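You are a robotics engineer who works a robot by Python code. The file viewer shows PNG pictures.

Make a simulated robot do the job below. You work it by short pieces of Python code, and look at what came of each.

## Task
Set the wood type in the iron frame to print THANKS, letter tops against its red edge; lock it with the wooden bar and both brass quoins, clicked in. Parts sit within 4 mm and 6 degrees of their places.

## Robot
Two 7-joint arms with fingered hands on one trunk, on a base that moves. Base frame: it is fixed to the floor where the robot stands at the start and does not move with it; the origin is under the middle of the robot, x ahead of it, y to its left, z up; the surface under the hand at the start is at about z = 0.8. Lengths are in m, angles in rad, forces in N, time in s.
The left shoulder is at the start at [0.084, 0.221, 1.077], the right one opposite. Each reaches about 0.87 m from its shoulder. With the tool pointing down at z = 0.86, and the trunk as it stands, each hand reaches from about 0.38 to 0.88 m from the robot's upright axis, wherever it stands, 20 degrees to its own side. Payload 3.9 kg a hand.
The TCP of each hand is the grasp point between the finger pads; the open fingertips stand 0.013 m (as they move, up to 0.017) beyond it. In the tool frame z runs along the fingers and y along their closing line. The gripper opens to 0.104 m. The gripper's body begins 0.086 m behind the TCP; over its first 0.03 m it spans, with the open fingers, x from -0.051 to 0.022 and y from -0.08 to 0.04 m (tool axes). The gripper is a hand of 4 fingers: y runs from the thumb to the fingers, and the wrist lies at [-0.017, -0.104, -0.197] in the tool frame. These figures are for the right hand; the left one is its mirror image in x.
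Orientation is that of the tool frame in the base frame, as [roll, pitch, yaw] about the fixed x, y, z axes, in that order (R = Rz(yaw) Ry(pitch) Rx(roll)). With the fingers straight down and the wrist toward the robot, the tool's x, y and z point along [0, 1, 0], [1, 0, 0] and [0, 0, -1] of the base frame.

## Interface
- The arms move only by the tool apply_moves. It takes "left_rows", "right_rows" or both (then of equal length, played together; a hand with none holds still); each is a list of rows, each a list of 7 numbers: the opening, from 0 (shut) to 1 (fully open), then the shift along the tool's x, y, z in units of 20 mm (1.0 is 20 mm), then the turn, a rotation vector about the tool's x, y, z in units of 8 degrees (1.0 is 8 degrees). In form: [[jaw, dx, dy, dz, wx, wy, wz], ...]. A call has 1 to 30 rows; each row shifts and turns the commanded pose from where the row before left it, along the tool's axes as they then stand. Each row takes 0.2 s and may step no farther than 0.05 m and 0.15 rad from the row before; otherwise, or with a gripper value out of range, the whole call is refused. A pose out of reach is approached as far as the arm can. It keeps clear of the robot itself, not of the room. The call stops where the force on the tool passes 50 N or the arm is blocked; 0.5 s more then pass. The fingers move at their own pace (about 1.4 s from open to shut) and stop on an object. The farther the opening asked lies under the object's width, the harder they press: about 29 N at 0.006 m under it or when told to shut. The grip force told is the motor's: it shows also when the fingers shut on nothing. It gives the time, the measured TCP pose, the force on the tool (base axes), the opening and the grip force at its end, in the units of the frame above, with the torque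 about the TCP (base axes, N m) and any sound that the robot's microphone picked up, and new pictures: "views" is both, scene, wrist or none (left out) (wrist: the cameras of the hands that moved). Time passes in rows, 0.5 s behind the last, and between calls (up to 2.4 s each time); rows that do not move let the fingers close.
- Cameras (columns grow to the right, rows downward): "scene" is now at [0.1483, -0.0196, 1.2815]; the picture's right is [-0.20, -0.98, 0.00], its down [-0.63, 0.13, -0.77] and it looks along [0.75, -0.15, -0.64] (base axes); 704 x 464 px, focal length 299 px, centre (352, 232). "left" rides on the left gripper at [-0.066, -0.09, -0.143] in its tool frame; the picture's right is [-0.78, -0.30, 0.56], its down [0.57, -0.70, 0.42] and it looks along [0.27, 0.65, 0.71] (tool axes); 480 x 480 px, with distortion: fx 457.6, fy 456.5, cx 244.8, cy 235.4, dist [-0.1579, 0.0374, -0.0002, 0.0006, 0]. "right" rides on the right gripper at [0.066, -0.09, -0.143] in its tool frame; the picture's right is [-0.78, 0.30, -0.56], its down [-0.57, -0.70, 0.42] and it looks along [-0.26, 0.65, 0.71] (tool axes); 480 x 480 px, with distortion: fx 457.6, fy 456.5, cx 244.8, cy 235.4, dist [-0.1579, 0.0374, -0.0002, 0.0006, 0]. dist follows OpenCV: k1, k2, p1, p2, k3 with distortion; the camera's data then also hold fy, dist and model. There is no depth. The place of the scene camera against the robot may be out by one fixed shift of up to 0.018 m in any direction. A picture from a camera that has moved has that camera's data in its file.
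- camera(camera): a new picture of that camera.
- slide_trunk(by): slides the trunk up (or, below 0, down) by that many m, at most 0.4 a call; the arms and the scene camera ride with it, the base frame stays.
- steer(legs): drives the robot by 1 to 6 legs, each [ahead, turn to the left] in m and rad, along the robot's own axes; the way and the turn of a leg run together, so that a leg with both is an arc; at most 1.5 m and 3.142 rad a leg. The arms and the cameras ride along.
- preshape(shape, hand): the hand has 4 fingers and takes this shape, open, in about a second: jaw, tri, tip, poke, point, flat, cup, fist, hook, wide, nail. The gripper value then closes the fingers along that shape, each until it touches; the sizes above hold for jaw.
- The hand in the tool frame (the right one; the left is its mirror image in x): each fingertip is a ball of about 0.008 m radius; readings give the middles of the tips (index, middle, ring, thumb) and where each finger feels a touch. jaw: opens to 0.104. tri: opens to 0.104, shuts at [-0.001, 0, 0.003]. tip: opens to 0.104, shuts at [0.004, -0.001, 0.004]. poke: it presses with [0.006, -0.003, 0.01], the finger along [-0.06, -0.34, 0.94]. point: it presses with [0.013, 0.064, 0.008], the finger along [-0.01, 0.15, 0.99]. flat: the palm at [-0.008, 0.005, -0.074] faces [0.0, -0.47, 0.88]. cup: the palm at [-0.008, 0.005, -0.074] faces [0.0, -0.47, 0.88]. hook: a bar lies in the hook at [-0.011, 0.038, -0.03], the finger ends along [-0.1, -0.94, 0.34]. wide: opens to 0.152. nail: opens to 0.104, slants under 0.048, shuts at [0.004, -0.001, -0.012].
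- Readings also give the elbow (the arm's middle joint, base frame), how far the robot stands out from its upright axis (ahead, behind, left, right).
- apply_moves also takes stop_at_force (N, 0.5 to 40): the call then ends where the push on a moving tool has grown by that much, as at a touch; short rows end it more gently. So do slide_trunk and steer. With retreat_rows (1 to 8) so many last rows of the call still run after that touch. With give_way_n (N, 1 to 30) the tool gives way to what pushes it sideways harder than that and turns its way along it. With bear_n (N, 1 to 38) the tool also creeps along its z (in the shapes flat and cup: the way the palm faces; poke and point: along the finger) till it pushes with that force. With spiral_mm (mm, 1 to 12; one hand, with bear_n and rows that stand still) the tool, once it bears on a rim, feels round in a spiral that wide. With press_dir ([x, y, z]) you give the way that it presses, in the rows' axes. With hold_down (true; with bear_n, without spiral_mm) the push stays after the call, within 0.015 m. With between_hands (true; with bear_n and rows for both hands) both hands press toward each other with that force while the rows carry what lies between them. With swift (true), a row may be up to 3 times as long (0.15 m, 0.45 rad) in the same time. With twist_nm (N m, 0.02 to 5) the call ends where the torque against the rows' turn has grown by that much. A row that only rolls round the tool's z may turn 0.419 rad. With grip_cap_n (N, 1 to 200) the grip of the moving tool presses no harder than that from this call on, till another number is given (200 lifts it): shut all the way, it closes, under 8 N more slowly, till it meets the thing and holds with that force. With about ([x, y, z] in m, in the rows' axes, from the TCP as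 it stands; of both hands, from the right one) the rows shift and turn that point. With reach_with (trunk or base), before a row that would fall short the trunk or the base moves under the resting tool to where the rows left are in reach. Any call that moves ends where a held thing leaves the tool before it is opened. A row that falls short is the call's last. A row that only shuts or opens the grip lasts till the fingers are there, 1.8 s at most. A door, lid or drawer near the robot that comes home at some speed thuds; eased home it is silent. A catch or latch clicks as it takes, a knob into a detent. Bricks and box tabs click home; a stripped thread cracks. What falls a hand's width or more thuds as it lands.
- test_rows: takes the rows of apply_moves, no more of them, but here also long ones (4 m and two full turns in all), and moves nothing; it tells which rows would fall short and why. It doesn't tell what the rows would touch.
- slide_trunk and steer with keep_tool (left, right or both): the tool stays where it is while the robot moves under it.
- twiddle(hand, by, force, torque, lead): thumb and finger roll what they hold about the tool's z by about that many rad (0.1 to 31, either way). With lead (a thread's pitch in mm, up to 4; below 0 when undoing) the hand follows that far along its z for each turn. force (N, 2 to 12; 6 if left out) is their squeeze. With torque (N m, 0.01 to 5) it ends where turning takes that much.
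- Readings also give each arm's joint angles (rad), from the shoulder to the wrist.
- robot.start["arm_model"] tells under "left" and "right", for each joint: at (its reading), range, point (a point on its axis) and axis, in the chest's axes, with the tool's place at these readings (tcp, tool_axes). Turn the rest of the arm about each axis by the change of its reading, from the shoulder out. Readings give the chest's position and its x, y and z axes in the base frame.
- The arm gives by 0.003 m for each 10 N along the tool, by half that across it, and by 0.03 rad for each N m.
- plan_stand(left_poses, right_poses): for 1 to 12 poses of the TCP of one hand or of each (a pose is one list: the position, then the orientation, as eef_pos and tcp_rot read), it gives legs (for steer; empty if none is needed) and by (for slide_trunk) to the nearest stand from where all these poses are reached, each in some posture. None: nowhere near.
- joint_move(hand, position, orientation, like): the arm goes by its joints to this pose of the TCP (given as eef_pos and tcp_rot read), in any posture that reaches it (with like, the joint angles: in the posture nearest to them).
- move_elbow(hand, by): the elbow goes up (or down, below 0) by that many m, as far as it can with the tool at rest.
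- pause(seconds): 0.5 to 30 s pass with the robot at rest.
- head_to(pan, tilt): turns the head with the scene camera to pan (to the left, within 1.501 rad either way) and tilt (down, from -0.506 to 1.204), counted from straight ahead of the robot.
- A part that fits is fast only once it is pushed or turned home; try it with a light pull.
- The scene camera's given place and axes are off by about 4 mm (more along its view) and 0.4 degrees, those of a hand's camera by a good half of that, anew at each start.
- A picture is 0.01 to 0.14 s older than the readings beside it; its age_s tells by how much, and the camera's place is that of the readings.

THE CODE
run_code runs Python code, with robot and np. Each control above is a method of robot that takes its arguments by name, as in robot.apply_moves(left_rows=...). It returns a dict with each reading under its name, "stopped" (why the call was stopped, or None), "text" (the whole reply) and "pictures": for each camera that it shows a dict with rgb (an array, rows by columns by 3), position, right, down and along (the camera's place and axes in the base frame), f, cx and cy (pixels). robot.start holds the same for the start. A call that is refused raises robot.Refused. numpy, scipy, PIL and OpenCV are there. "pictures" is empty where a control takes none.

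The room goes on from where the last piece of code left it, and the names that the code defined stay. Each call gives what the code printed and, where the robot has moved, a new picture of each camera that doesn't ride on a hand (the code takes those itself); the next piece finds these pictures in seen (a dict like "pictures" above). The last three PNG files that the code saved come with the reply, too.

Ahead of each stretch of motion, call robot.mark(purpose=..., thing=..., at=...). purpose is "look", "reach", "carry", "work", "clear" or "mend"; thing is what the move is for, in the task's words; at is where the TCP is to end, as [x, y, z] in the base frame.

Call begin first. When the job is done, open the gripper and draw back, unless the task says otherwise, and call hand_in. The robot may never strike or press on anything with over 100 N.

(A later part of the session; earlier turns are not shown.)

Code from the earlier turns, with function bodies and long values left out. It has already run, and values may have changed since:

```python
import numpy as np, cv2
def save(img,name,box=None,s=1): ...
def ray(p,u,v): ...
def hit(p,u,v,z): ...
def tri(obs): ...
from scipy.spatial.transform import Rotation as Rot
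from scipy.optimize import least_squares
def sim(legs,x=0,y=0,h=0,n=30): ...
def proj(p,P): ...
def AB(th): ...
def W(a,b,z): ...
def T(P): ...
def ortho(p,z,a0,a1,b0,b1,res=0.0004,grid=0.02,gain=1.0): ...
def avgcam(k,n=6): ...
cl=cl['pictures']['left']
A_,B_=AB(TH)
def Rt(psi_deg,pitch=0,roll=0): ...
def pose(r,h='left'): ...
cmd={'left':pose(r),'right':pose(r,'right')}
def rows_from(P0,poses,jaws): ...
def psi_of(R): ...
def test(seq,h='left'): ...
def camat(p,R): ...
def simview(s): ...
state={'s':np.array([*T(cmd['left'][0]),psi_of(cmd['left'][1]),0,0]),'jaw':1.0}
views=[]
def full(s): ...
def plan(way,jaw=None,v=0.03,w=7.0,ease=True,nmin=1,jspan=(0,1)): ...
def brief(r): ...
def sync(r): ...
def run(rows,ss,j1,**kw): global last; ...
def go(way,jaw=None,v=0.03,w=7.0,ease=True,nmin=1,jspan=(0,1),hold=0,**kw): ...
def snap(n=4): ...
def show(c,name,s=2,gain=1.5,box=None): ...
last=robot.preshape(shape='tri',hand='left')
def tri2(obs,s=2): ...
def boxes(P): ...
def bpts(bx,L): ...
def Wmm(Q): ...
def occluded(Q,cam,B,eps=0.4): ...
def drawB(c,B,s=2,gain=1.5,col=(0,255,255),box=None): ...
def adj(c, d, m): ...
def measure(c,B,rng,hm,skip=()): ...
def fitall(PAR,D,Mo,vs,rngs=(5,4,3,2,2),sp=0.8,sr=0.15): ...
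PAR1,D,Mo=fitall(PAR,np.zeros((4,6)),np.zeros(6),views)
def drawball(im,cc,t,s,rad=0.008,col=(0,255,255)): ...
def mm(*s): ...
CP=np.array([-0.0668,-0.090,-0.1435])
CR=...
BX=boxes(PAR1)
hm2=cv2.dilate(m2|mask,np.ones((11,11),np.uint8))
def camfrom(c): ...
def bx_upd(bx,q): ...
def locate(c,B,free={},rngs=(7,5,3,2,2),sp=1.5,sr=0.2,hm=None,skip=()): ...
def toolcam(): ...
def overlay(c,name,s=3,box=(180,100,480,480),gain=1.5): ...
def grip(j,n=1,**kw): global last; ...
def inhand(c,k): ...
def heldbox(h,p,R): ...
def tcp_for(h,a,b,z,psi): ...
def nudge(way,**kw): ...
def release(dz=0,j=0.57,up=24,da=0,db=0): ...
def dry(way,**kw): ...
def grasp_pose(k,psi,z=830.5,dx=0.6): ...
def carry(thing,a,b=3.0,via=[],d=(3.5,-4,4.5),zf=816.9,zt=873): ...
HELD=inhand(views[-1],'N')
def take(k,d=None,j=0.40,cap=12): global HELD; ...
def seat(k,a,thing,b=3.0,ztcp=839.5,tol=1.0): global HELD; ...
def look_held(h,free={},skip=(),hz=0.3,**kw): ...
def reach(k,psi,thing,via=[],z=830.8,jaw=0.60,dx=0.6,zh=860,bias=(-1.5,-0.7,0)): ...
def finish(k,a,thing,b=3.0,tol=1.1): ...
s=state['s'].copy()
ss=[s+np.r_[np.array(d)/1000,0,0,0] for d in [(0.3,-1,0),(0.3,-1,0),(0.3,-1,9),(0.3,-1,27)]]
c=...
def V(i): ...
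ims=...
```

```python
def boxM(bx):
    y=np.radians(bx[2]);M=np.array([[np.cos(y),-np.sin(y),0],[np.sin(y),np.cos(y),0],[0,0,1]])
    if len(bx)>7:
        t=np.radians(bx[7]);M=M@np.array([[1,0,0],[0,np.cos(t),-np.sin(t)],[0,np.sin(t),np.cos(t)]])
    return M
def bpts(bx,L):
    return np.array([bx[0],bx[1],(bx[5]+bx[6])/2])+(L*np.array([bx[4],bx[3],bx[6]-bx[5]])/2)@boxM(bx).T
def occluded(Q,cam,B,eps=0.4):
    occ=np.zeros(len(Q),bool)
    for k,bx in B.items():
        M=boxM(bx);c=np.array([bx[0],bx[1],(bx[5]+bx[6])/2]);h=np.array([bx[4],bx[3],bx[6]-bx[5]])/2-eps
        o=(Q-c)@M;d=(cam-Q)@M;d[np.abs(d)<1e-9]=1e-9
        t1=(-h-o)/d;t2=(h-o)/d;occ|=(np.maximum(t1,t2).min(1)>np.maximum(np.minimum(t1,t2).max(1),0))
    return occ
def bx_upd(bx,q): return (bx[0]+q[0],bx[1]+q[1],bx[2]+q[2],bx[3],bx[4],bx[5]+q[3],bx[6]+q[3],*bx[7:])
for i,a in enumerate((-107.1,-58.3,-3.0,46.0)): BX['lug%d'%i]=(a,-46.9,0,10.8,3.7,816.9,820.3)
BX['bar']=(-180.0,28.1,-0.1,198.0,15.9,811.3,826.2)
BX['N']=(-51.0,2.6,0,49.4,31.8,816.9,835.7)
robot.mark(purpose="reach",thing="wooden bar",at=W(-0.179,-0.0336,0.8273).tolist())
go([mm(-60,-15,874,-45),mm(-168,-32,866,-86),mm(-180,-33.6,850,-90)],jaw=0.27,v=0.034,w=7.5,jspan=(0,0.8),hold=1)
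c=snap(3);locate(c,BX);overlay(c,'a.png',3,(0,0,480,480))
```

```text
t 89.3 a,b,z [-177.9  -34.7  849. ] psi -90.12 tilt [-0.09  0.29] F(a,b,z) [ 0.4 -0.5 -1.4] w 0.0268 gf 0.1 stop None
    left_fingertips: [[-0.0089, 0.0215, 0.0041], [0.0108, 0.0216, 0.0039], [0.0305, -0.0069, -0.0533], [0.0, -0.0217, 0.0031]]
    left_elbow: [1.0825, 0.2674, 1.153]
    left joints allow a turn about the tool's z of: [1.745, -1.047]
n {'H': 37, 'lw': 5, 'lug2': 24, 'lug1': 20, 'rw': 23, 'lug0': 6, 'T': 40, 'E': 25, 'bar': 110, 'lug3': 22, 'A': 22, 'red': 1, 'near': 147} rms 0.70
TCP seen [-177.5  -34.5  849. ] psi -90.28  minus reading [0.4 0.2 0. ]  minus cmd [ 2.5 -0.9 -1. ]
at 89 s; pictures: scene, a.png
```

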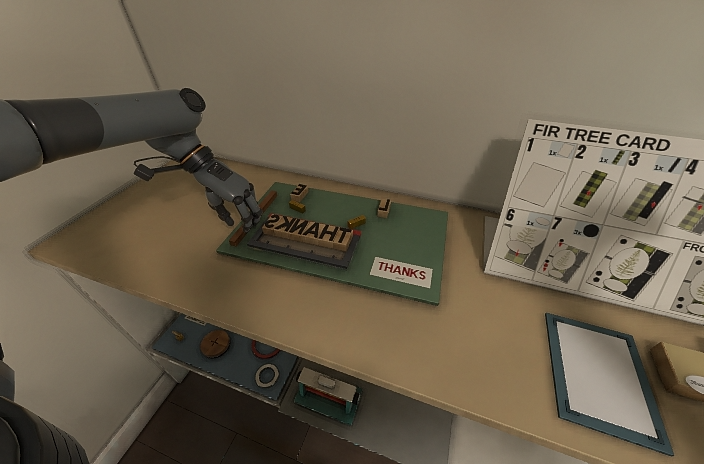

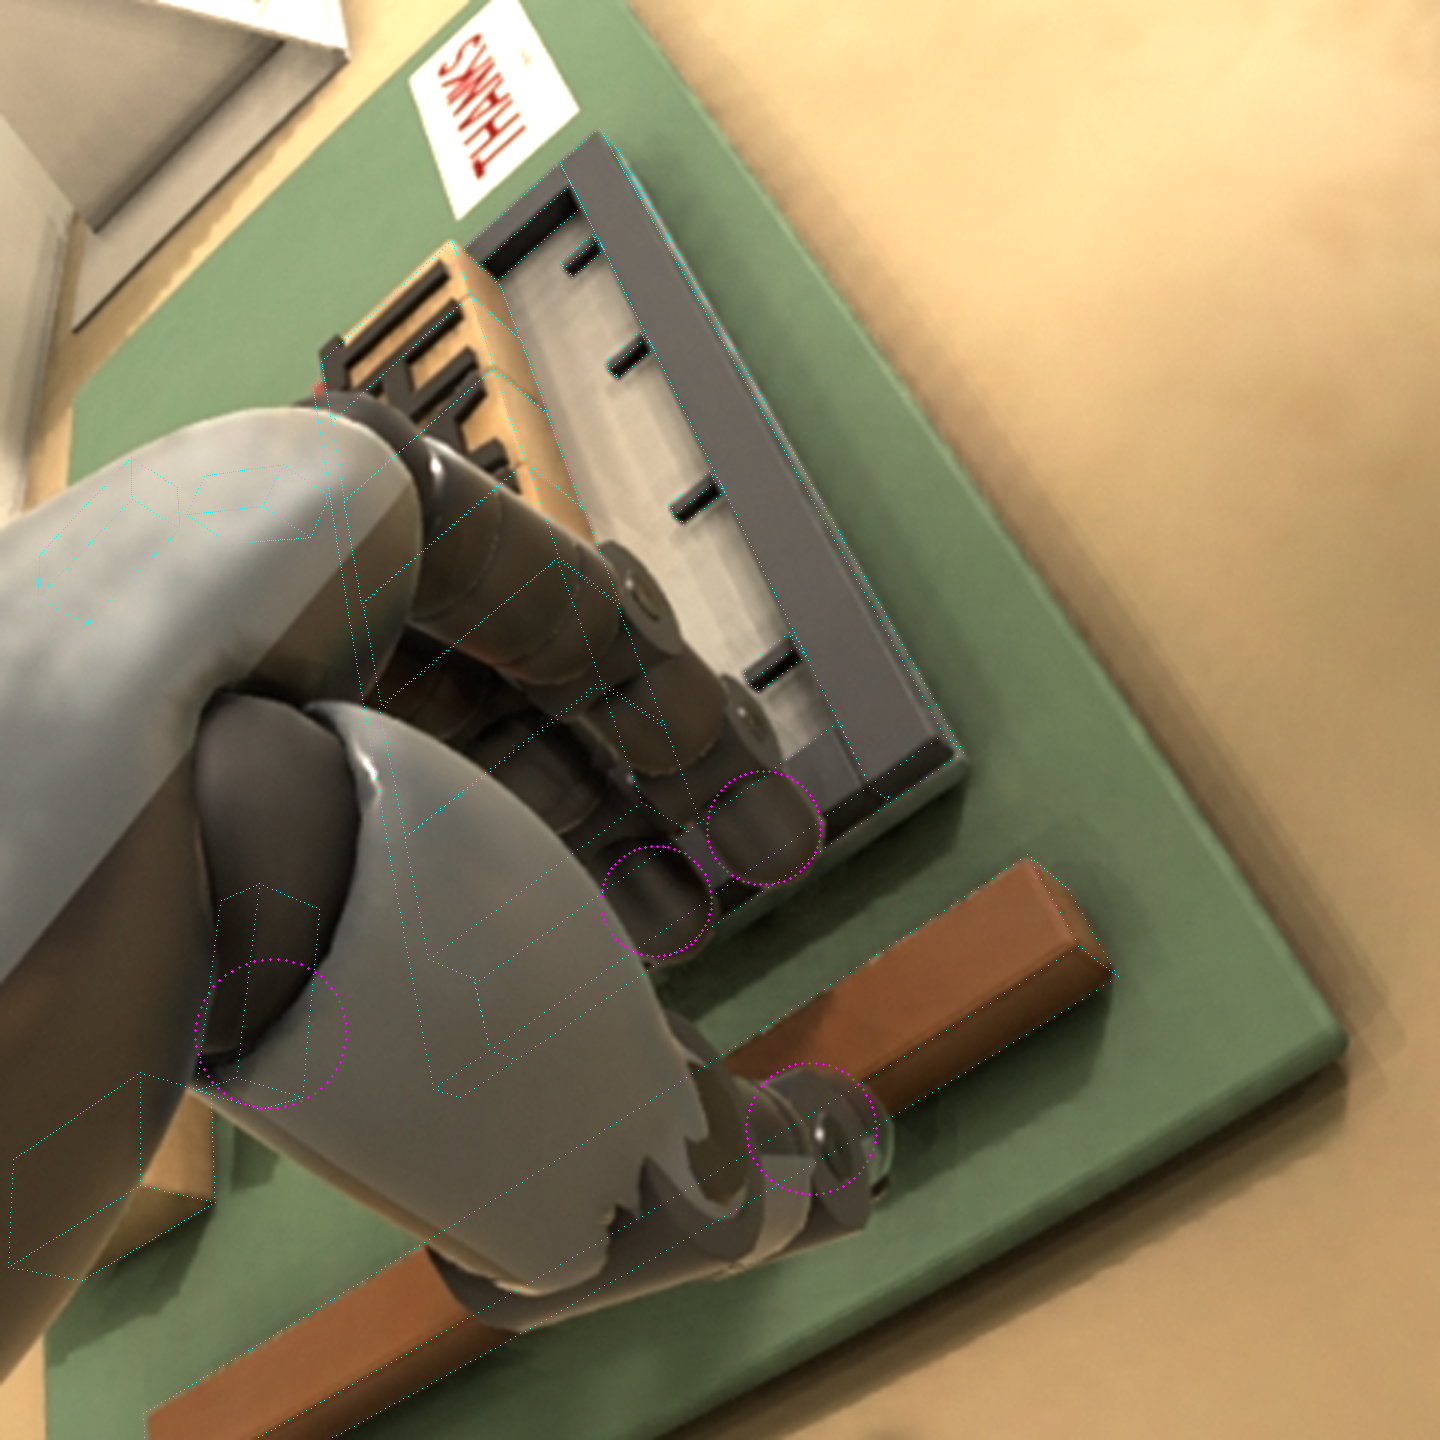

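```python
BX['bar']=(-180.0,27.9,-0.1,197.5,15.9,811.3,826.2)
nudge([(-1.6,0.5,-12),(-1.6,0.5,-21.5)],v=0.011,hold=1,stop_at_force=5)
c=snap(3);locate(c,BX,rngs=(4,3,2,2));overlay(c,'a.png',3,(0,100,480,480))
```

```text
t 90.8 a,b,z [-182.2  -31.4  829.4] psi -89.94 tilt [-0.09  0.46] F(a,b,z) [-0.4 -0.6  2.9] w 0.0274 gf 0.0 stop None
    left_fingertips: [[-0.0089, 0.0215, 0.0041], [0.0118, 0.0214, 0.0038], [0.0305, -0.0069, -0.0533], [0.0001, -0.023, 0.0037]]
    left_touch: [-, [0.011, 0.0346, 0.0034], -, -]
    left_elbow: [1.0854, 0.2608, 1.1469]
    left joints allow a turn about the tool's z of: [1.745, -1.047]
n {'H': 38, 'lug2': 18, 'lug1': 18, 'L': 14, 'rw': 23, 'N': 6, 'T': 51, 'bar': 109, 'lug3': 20, 'A': 34, 'red': 6, 'near': 97} rms 0.78
TCP seen [-180.   -31.5  829.5] psi -90.52  minus reading [ 2.2 -0.1  0.1]  minus cmd [1.6 1.6 1. ]
at 91 s; pictures: scene, a.png
```

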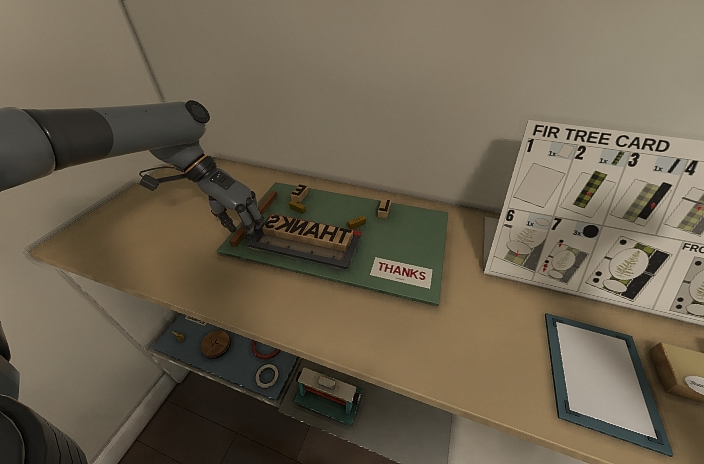

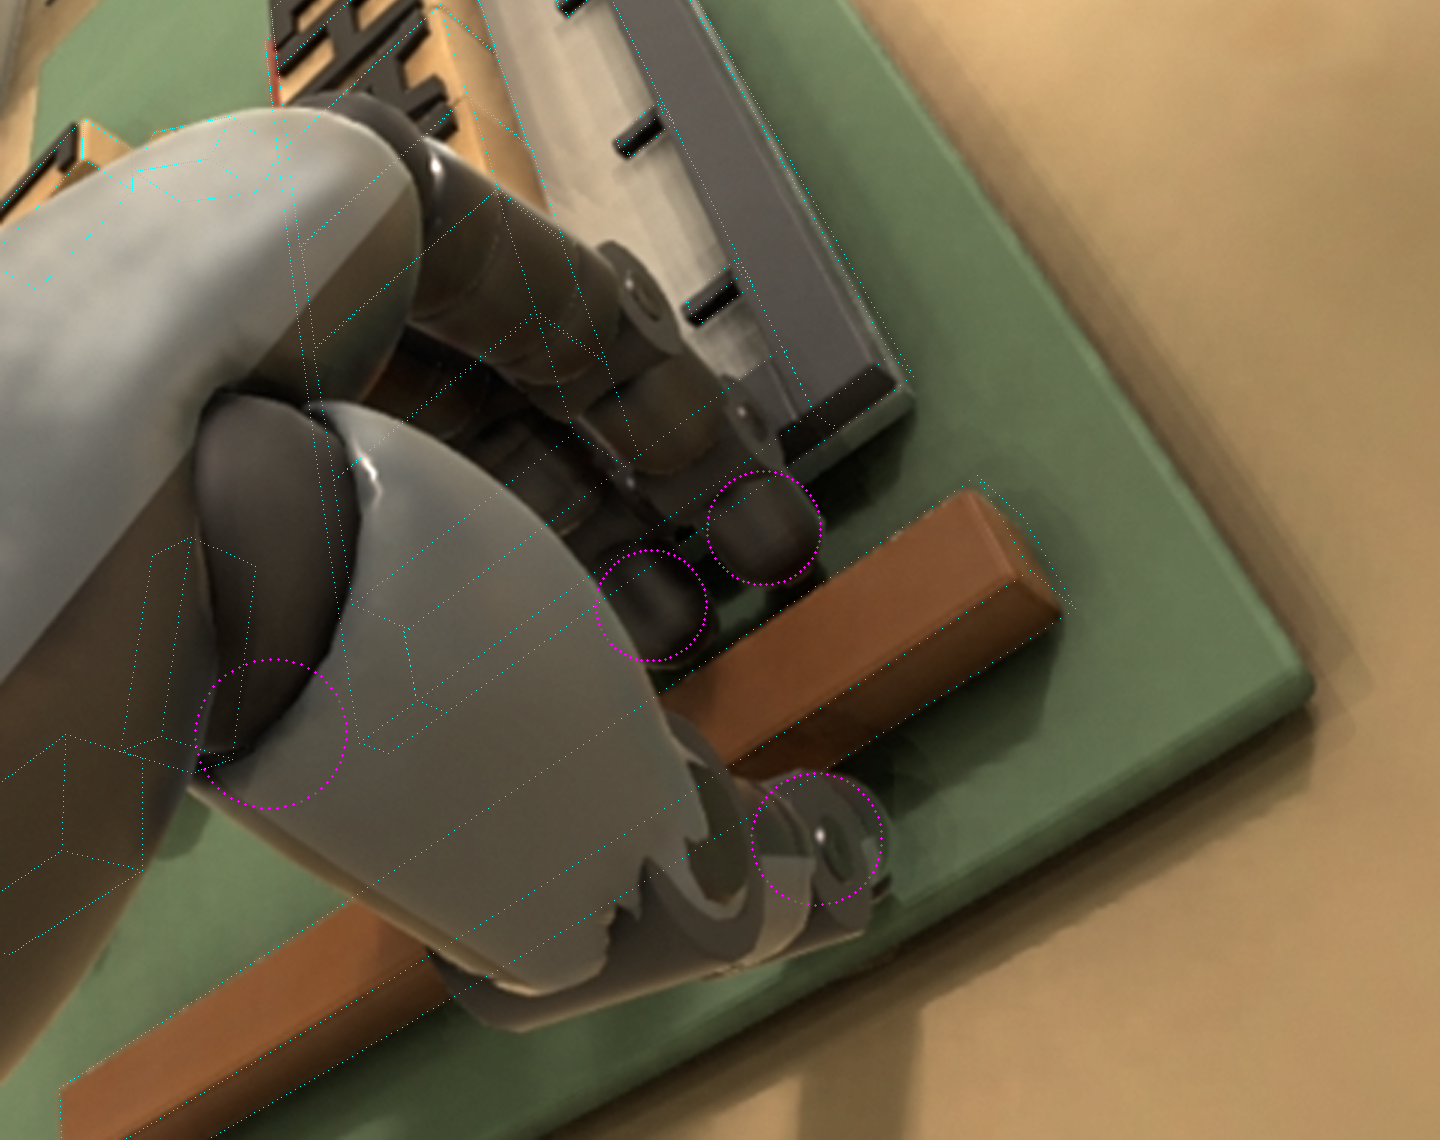

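```python
grip(0.05,grip_cap_n=20)
c=snap(3);locate(c,BX,free={'bar':(2,1,2,0.2)},rngs=(9,7,5,3,2,2),sp=2.0);overlay(c,'a.png',3,(0,0,480,480));h=inhand(c,'bar');print((h['off']*1000).round(1),h['dy'])
```

```text
t 91.9 a,b,z [-181.1  -32.7  825.5] psi -90.12 tilt [-0.15  0.34] F(a,b,z) [-0.1  0.3 -0.5] w 0.0144 gf 20.2 stop None
    left_mean force: [0.24, 0.38, 1.35]
    left_fingertips: [[-0.0078, 0.0145, 0.004], [0.011, 0.0148, 0.0026], [0.0302, -0.0066, -0.0601], [0.0001, -0.0129, 0.0017]]
    left_touch: [[-0.0077, 0.0097, 0.0034], [0.0112, 0.0086, 0.0028], -, [-0.0002, -0.0071, 0.0017]]
    left_elbow: [1.0854, 0.2608, 1.1469]
    left joints allow a turn about the tool's z of: [1.745, -1.047]
n {'H': 35, 'lug2': 23, 'lug1': 24, 'L': 16, 'rw': 23, 'N': 4, 'T': 44, 'bar': 114, 'lug3': 22, 'A': 29, 'red': 2, 'q2': 3, 'near': 126} rms 0.71
TCP seen [-179.   -34.2  827.2] psi -89.94  minus reading [ 2.1 -1.4  1.7]  minus cmd [ 2.6 -1.1 -1.3]
bar [-179.2   27.     0.3  197.5   15.9  811.3  826.2]
[61.1 -0.2 16.4] 90.21005567376572
at 92 s; pictures: scene, a.png
```

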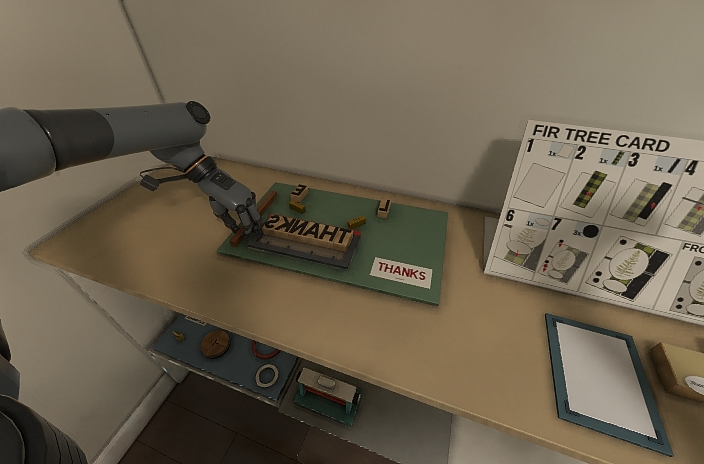

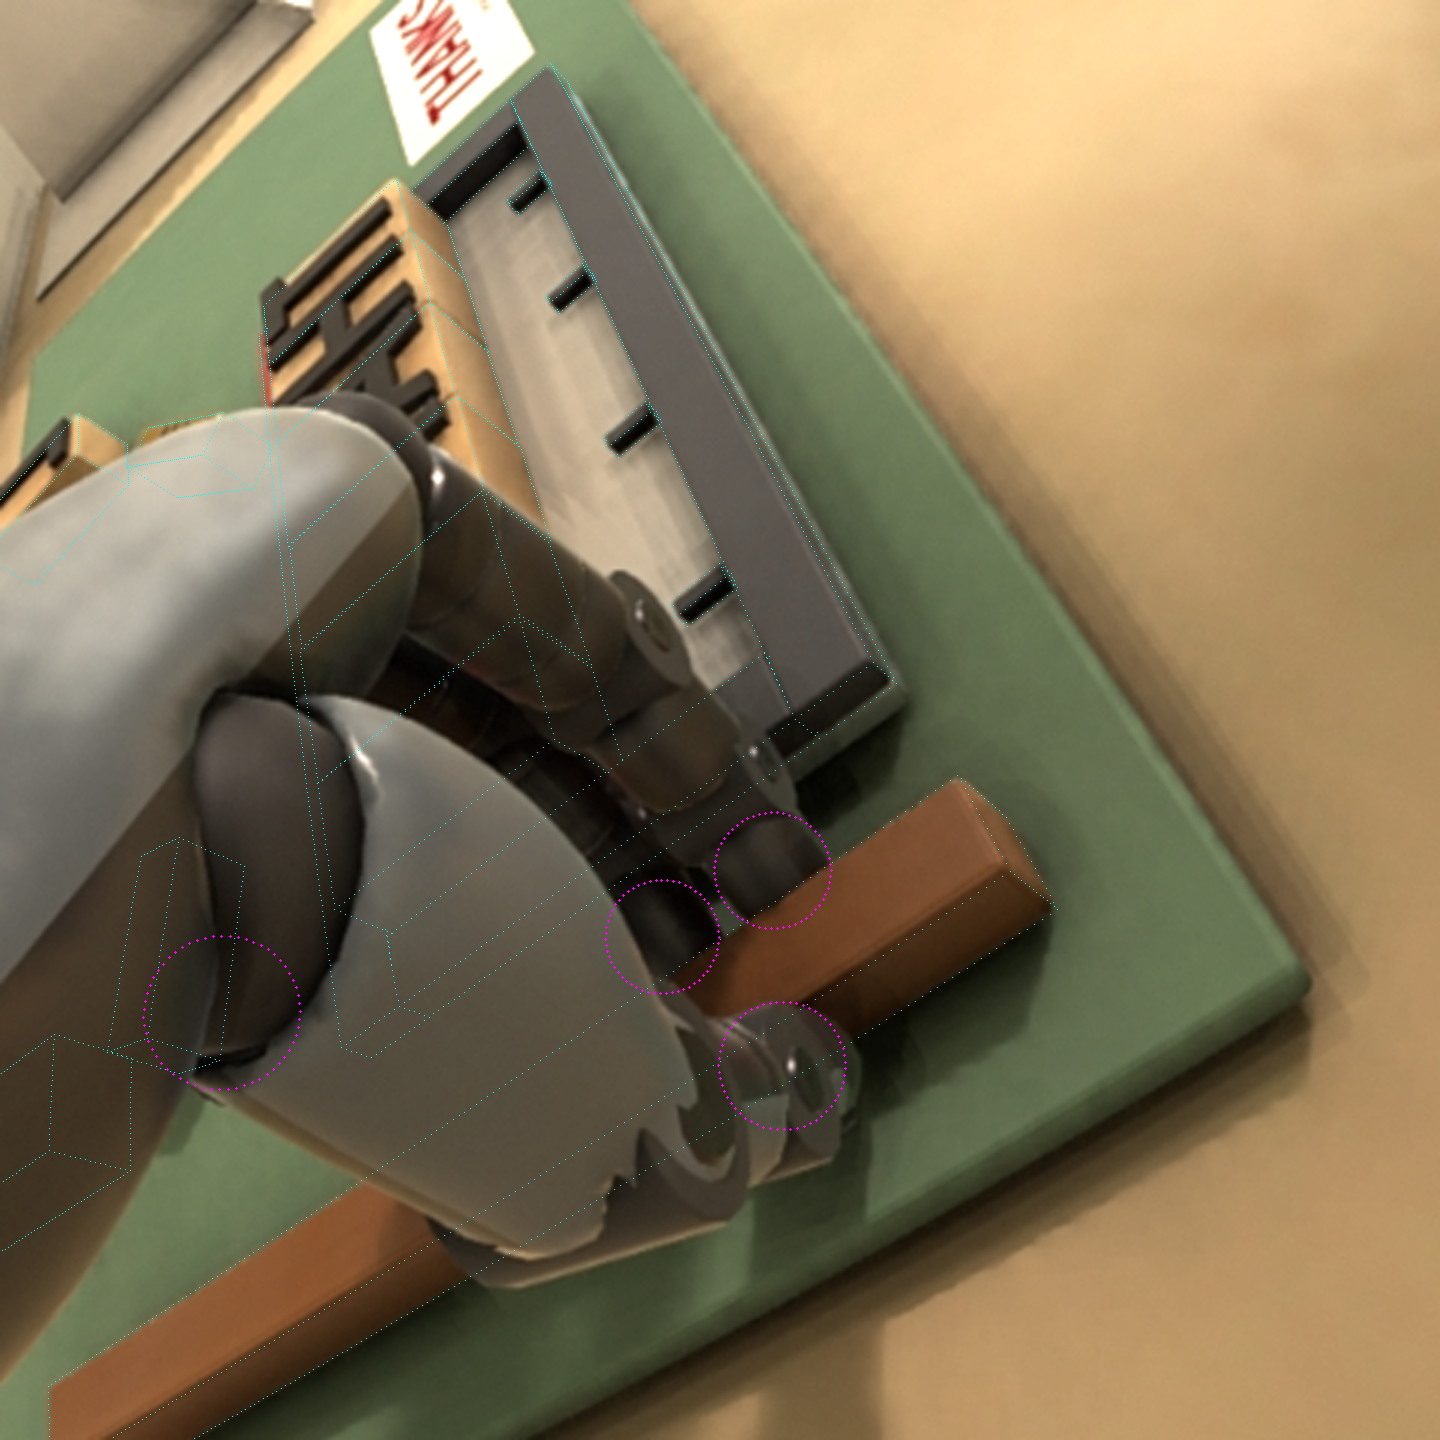

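```python
def hbox(H,p,R,q=np.zeros(5)):
    # H: centre of the held box in the tool frame (mm), axes M (columns: width, length, height), dims
    dR=Rot.from_rotvec(np.radians([0,q[4],q[3]])).as_matrix();g=np.array([0,0,5.])
    cen=g+dR@(H['c']-g)+q[:3];M=dR@H['M']
    Q=T(p+R@cen/1000)*1000;L=R@M[:,1];L=np.array([L[:2]@A_,L[:2]@B_,L[2]]);l,w,h=H['dims']
    return (Q[0],Q[1],np.degrees(np.arctan2(-L[0],L[1])),l,w,Q[2]-h/2,Q[2]+h/2,np.degrees(np.arcsin(L[2]))),dict(H,c=cen,M=M)
def mkH(c,k):
    p,R=c['seen'];bx=c['BB'][k];Mt=boxM(bx);G=np.array([[*A_,0],[*B_,0],[0,0,1]]).T
    return dict(k=k,c=R.T@(Wmm(np.array([bx[0],bx[1],(bx[5]+bx[6])/2]))-p)*1000,M=R.T@G@Mt,dims=(bx[3],bx[4],bx[6]-bx[5]))
def locate2(c,B,H,pri=(0.7,0.7,0.4,1.5,2.0),rngs=(9,7,5,3,2,2),sp=1.5,sr=0.2,skip=()):
    c0=camfrom(c);x=np.zeros(11)
    def mk(x):
        cc=adj(c0,x[:6],np.zeros(6));R=np.c_[cc['right'],cc['down'],cc['along']]@CR.T;p=cc['position']-R@CP
        BB=dict(B);BB[H['k']],H2=hbox(H,p,R,x[6:]);return cc,BB,p,R,H2
    for rng in rngs:
        cc,BB,*_=mk(x);m=measure(cc,BB,rng,hm2,skip);g={}
        for k in set(o[0] for o in m): g[k]=[np.array([o[j] for o in m if o[0]==k]) for j in(1,2,3,4)]
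        def res(x):
            cc,BB,*_=mk(x);r=[]
            for k,(L,u,n,w) in g.items():
                e=((proj(cc,Wmm(bpts(BB[k],L)))-u)*n).sum(1)*w/(0.35*rng);r.append(np.sign(e)*np.sqrt(np.log1p(e*e)))
            return np.concatenate(r+[x[:3]/sp,x[3:6]/sr,x[6:]/np.array(pri)])
        s=least_squares(res,x,max_nfev=10);x=s.x
    cc,BB,p,R,H2=mk(x);c['cc']=cc;c['BB']=BB;c['seen']=(p,R)
    print('n',{k:len(v[0]) for k,v in g.items()},'rms %.2f'%np.sqrt(np.mean(s.fun**2)))
    print('TCP seen',(T(p)*1000).round(1),'psi %.2f'%psi_of(R),' minus reading',((T(p)-T(c['tcp'][0]))*1000).round(1),' minus cmd',((T(p)-state['s'][:3])*1000).round(1))
    bx=BB[H['k']];print('in-hand change',x[6:].round(2),'box',np.round(bx,2));print('bottom ends',bpts(bx,np.array([[0,1,-1],[0,-1,-1]])).round(1).tolist())
    return H2
HB=mkH(views[-1],'bar');print(HB)
robot.mark(purpose="carry",thing="wooden bar",at=W(0.030,-0.031,0.852).tolist())
nudge([(0,0,28)],v=0.012,hold=1)
c=snap(3);H2=locate2(c,BX,HB);overlay(c,'a.png',3,(0,0,480,480))
```

```text
{'k': 'bar', 'c': array([61.10343247, -0.18438146,  8.9391185 ]), 'M': array([[ 0.00364916,  0.99997141,  0.0066232 ],
       [ 0.99999002, -0.00366614,  0.00255457],
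       [ 0.00257878,  0.00661381, -0.9999748 ]]), 'dims': (197.5, 15.9, np.float64(14.900000000000091))}
t 93.2 a,b,z [-181.9  -31.5  856.3] psi -90.06 tilt [-0.03  0.29] F(a,b,z) [-0.3 -0.  -0.5] w 0.0144 gf 20.0 stop None
    left_fingertips: [[-0.0078, 0.0145, 0.004], [0.011, 0.0148, 0.0026], [0.0295, -0.0058, -0.0638], [0.0001, -0.0129, 0.0017]]
    left_touch: [[-0.0079, 0.0085, 0.0032], [0.0105, 0.0087, 0.0029], -, [0.0001, -0.0064, 0.0013]]
    left_elbow: [1.0863, 0.2667, 1.1564]
    left joints allow a turn about the tool's z of: [1.745, -1.222]
n {'H': 35, 'lw': 7, 'lug2': 24, 'lug1': 26, 'rw': 23, 'lug0': 14, 'T': 37, 'E': 28, 'bar': 120, 'lug3': 22, 'A': 25, 'red': 1, 'near': 139} rms 0.70
TCP seen [-179.8  -32.3  855.5] psi -90.14  minus reading [ 2.  -0.9 -0.8]  minus cmd [ 1.8  0.8 -1. ]
in-hand change [ 0.05  0.41  0.05 -0.05 -0.99] box [-179.48   28.78    0.12  197.5    15.9   838.22  853.12   -1.14]
bottom ends [[-179.7, 127.4, 836.3], [-179.3, -70.1, 840.2]]
at 93 s; pictures: scene, a.png
```

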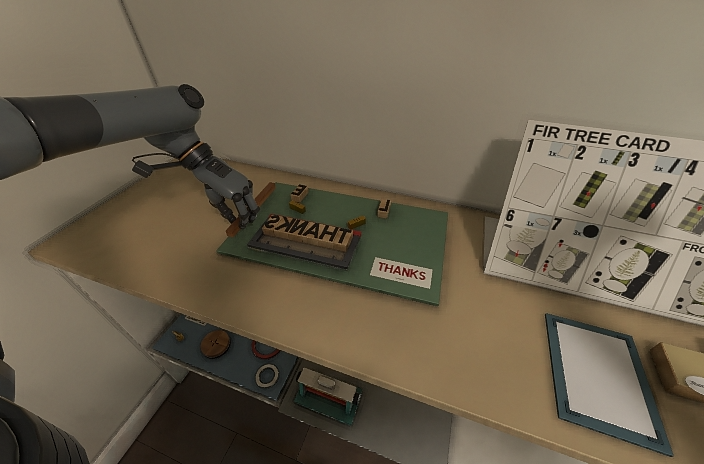

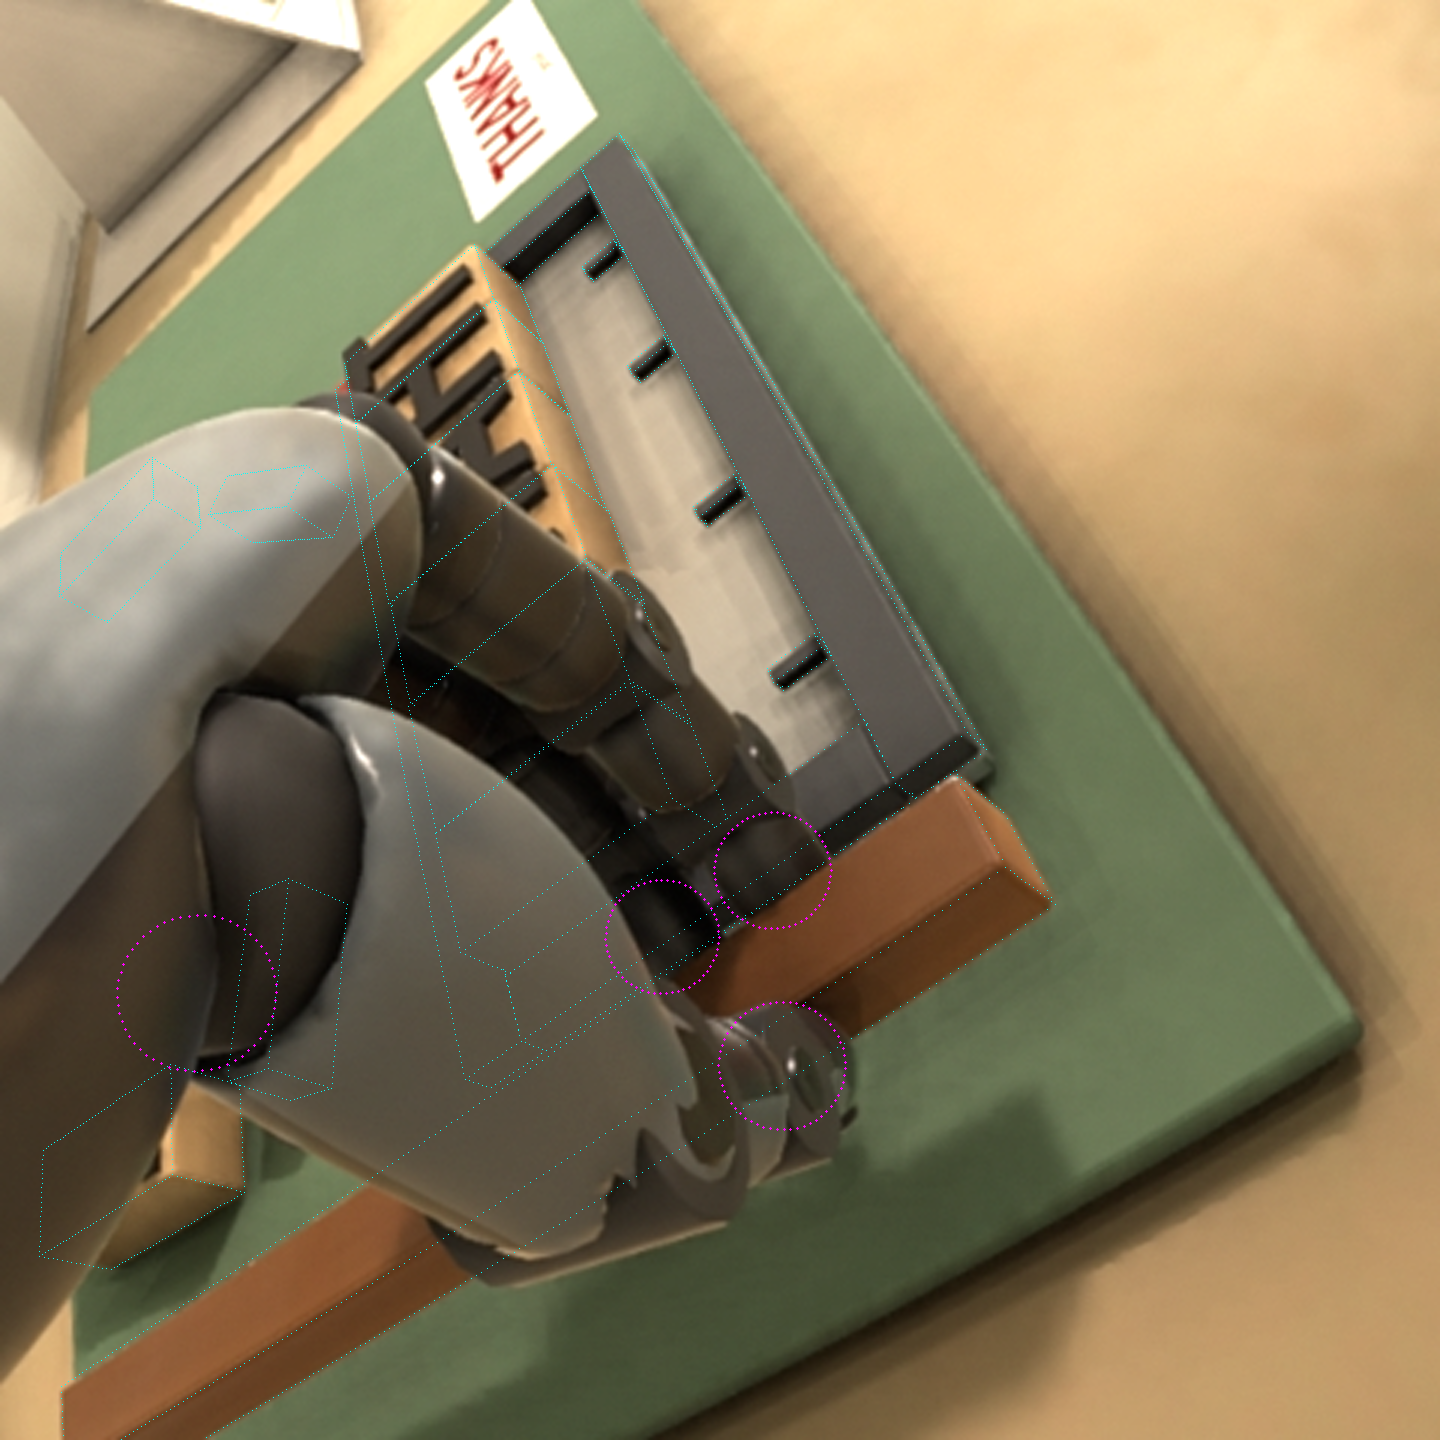

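```python
HB=H2
def bar_ends(H,s):
    bx,_=hbox(H,W(*(np.array(s[:3])/1000)),Rt(s[3],0,s[4]));E=bpts(bx,np.array([[0,1,-1],[0,-1,-1]]));return E
def solve_bar(H,aL,b,zL,tilt):
    def f(s):
        E=bar_ends(H,s);return [E[0,0]-aL,E[0,1]-b,E[1,1]-b,E[0,2]-zL,E[1,2]-zL-197.5*np.sin(np.radians(tilt))]
    return least_squares(f,[30,-31,852,0,-6]).x
sF=solve_bar(HB,-129.6,-30.8,816.9,6.9);sH=solve_bar(HB,-129.6,-36,834,6.9);print(sF.round(2),sH.round(2))
way=[mm(-160,-38,872,-80),mm(-60,-42,884,-38,0,-1.5),mm(sH[0]-8,sH[1]-2,880,-3,0,sH[4]+1),mm(sH[0]-1,sH[1],sH[2],sH[3],0,sH[4])]
rows,ss,j=plan(way,v=0.028,w=6.5);print(len(rows))
for s in ss: print(bar_ends(HB,[*(s[:3]*1000),s[3],s[5]]).round(0).tolist())
print(robot.test_rows(left_rows=rows)['text'].split('\n')[0])
```

```text
[ 27.36 -31.25 852.04  -0.26  -5.53] [ 27.36 -36.45 869.14  -0.26  -5.53]
15
[[-184.0, 124.0, 843.0], [-172.0, -73.0, 847.0]]
[[-188.0, 119.0, 852.0], [-154.0, -75.0, 857.0]]
[[-191.0, 114.0, 855.0], [-135.0, -75.0, 860.0]]
[[-192.0, 107.0, 858.0], [-116.0, -75.0, 863.0]]
[[-193.0, 99.0, 859.0], [-96.0, -74.0, 865.0]]
[[-192.0, 88.0, 860.0], [-77.0, -72.0, 867.0]]
[[-191.0, 77.0, 861.0], [-58.0, -70.0, 869.0]]
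[[-188.0, 64.0, 860.0], [-40.0, -67.0, 870.0]]
[[-184.0, 50.0, 860.0], [-22.0, -64.0, 870.0]]
[[-178.0, 34.0, 859.0], [-5.0, -60.0, 870.0]]
[[-172.0, 18.0, 857.0], [11.0, -55.0, 870.0]]
[[-163.0, 2.0, 855.0], [27.0, -51.0, 870.0]]
[[-152.0, -14.0, 852.0], [43.0, -45.0, 869.0]]
[[-138.0, -30.0, 848.0], [58.0, -40.0, 868.0]]
[[-131.0, -36.0, 834.0], [65.0, -36.0, 858.0]]
every row is in reach
at 93 s; pictures: scene
```

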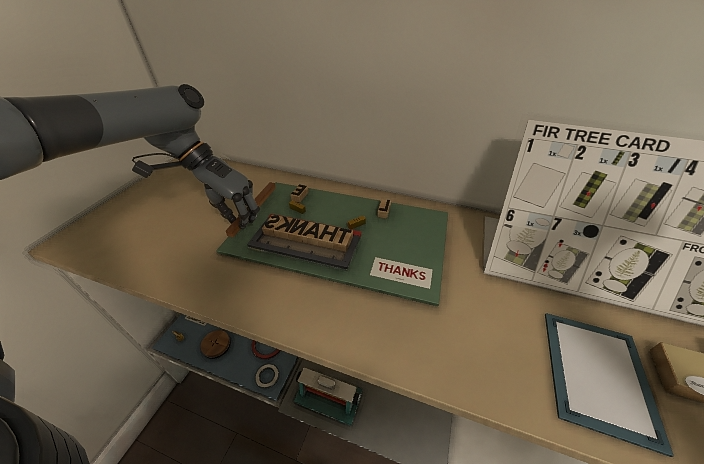

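```python
rows,ss,j=plan(way[:3],v=0.028,w=6.5,ease=False)
s0=ss[-1];s1=full(way[3]);ex=[s0+(s1-s0)*np.array([t**0.5,t**0.5,t,t**0.5,t,t]) for t in (0.45,0.8,1.0)]
ss=np.vstack([ss,ex]);rows=rows_from(cmd['left'],[(W(*s[:3]),Rt(*s[3:])) for s in ss],[j]*len(ss))+[[j,0,0,0,0,0,0]]
run(rows,ss,j)
c=snap(3);H2=locate2(c,BX,HB);overlay(c,'a.png',3,(0,0,480,480))
```

```text
t 97.1 a,b,z [ 27.6 -36.2 868.5] psi -0.63 tilt [-0.43 -5.84] F(a,b,z) [-0.2  0.  -0.7] w 0.0143 gf 19.9 stop None
    left_fingertips: [[-0.0082, 0.0141, 0.0034], [0.011, 0.0148, 0.0026], [0.0302, -0.0037, -0.0649], [0.0001, -0.0129, 0.0017]]
    left_touch: [[-0.0078, 0.0081, 0.0029], [0.0109, 0.0093, 0.003], -, [0.0005, -0.0066, 0.0016]]
    left_elbow: [1.0737, 0.2976, 1.1802]
    left joints allow a turn about the tool's z of: [0.524, -2.618]
n {'K': 7, 'lw': 7, 'S': 9, 'L': 59, 'lug1': 2, 'rw': 29, 'T': 36, 'bar': 98, 'lug3': 21, 'red': 23, 'q2': 68, 'near': 21} rms 0.57
TCP seen [ 28.6 -35.3 869. ] psi -0.52  minus reading [1.  0.9 0.5]  minus cmd [ 2.2  1.1 -0.1]
in-hand change [ 0.41 -0.34  0.54  0.16 -0.71] box [-31.31 -34.69  89.53 197.5   15.9  843.91 858.81  -8.02]
bottom ends [[-128.0, -33.9, 830.2], [67.5, -35.5, 857.8]]
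at 97 s; pictures: scene, a.png
```

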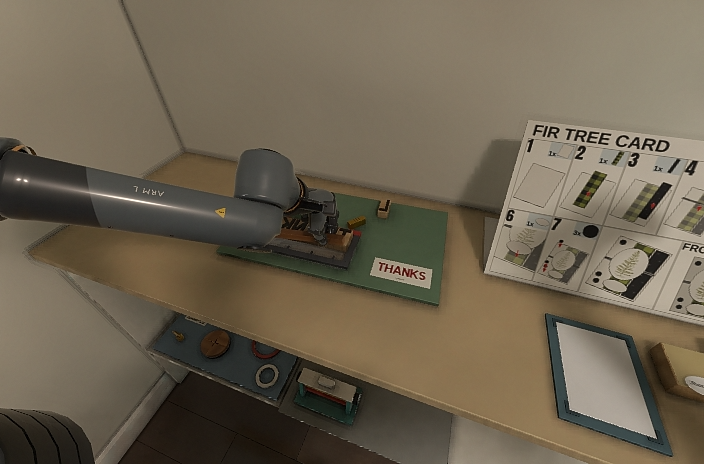

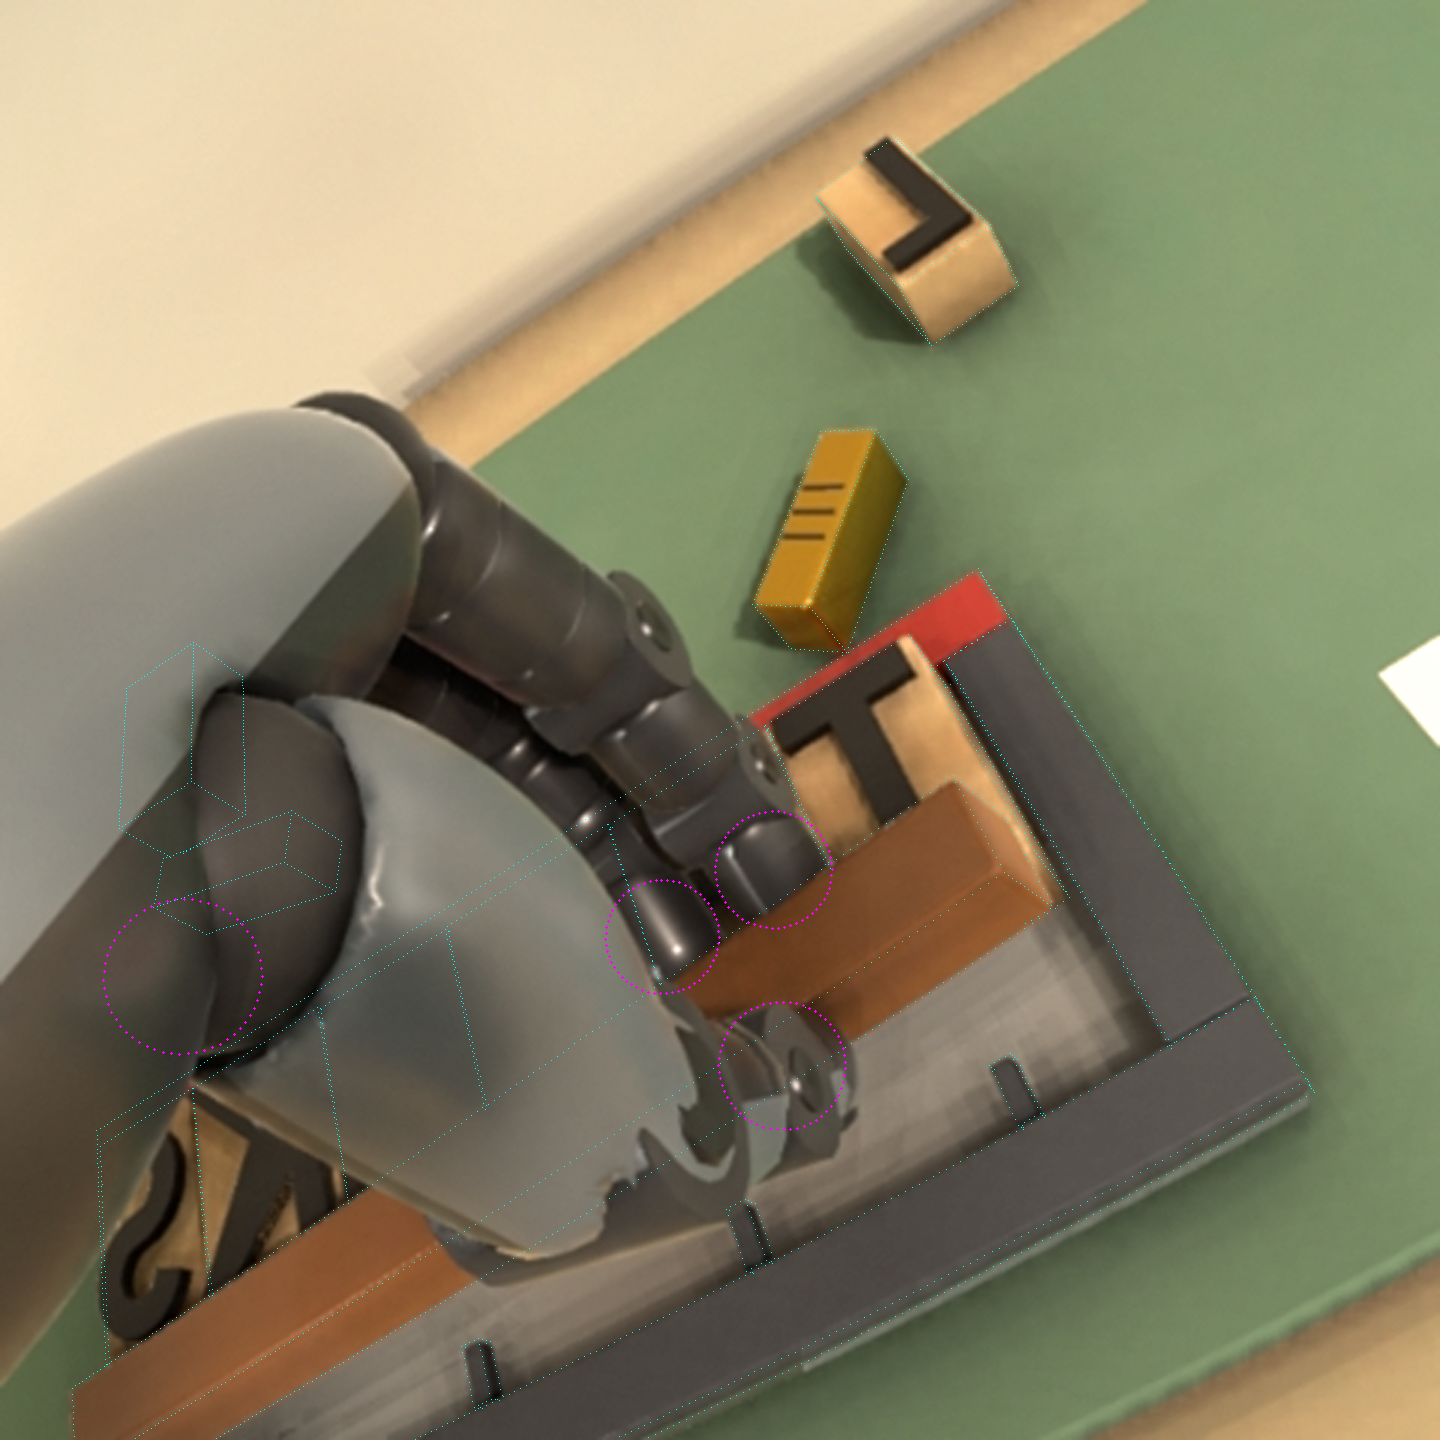

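```python
HB=H2
def seen_s(c):
    p,R=c['seen'];ps=psi_of(R);rv=np.degrees(Rot.from_matrix(Rt(ps).T@R).as_rotvec());return np.array([*(T(p)*1000),ps,rv[1]]),rv[0]
sn,pt=seen_s(views[-1]);print(sn.round(2),pt)
def bar_ends(H,s):
    bx,_=hbox(H,W(*(np.array(s[:3])/1000)),Rt(s[3],pt,s[4]));return bpts(bx,np.array([[0,1,-1],[0,-1,-1]]))
print(bar_ends(HB,sn).round(1))
sF=solve_bar(HB,-129.2,-31.0,817.0,7.0);d=sF-sn;print(sF.round(2),d.round(2))
s=state['s'].copy();D6=lambda f,g: s+np.array([d[0]*f/1000,d[1]*f/1000,d[2]*g/1000,d[3]*f,0,d[4]*f])
go([D6(1,0.35),D6(1,1)],v=0.004,ease=False,hold=2,stop_at_force=5)
c=snap(3);H2=locate2(c,BX,HB,rngs=(6,4,3,2,2));overlay(c,'a.png',3,(0,100,480,480))
```

```text
[ 28.61 -35.35 869.    -0.52  -5.94] -0.36827357894099305
[[-128.   -33.9  830.2]
 [  67.5  -35.5  857.8]]
[ 28.13 -31.17 852.99  -0.06  -4.92] [ -0.48   4.17 -16.01   0.46   1.02]
t 98.6 a,b,z [ 25.9 -33.9 852.3] psi -0.16 tilt [-0.66 -4.76] F(a,b,z) [1.7 0.5 1.7] w 0.0143 gf 19.9 stop None
    left_mean force: [-0.84, -0.52, 1.59]
    left_fingertips: [[-0.0082, 0.0141, 0.0034], [0.011, 0.0148, 0.0026], [0.0302, -0.0037, -0.0649], [0.0001, -0.0129, 0.0017]]
    left_touch: [[-0.0082, 0.0085, 0.0039], [0.0118, 0.0095, 0.0044], -, [0.0002, -0.0067, 0.0027]]
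    left_elbow: [1.0734, 0.285, 1.1794]
    left joints allow a turn about the tool's z of: [0.524, -1.92]
n {'K': 12, 'lw': 7, 'S': 8, 'L': 59, 'lug1': 17, 'rw': 32, 'T': 32, 'bar': 110, 'lug3': 22, 'red': 22, 'q2': 71, 'near': 18} rms 0.63
TCP seen [ 27.5 -33.2 853.5] psi -0.08  minus reading [1.6 0.7 1.2]  minus cmd [ 1.6 -0.9  0.4]
in-hand change [ 0.    0.17  0.38 -0.06  0.31] box [-32.77 -32.85  90.02 197.5   15.9  829.6  844.5   -6.59]
bottom ends [[-130.0, -32.9, 818.3], [66.2, -32.8, 841.0]]
at 99 s; pictures: scene, a.png
```

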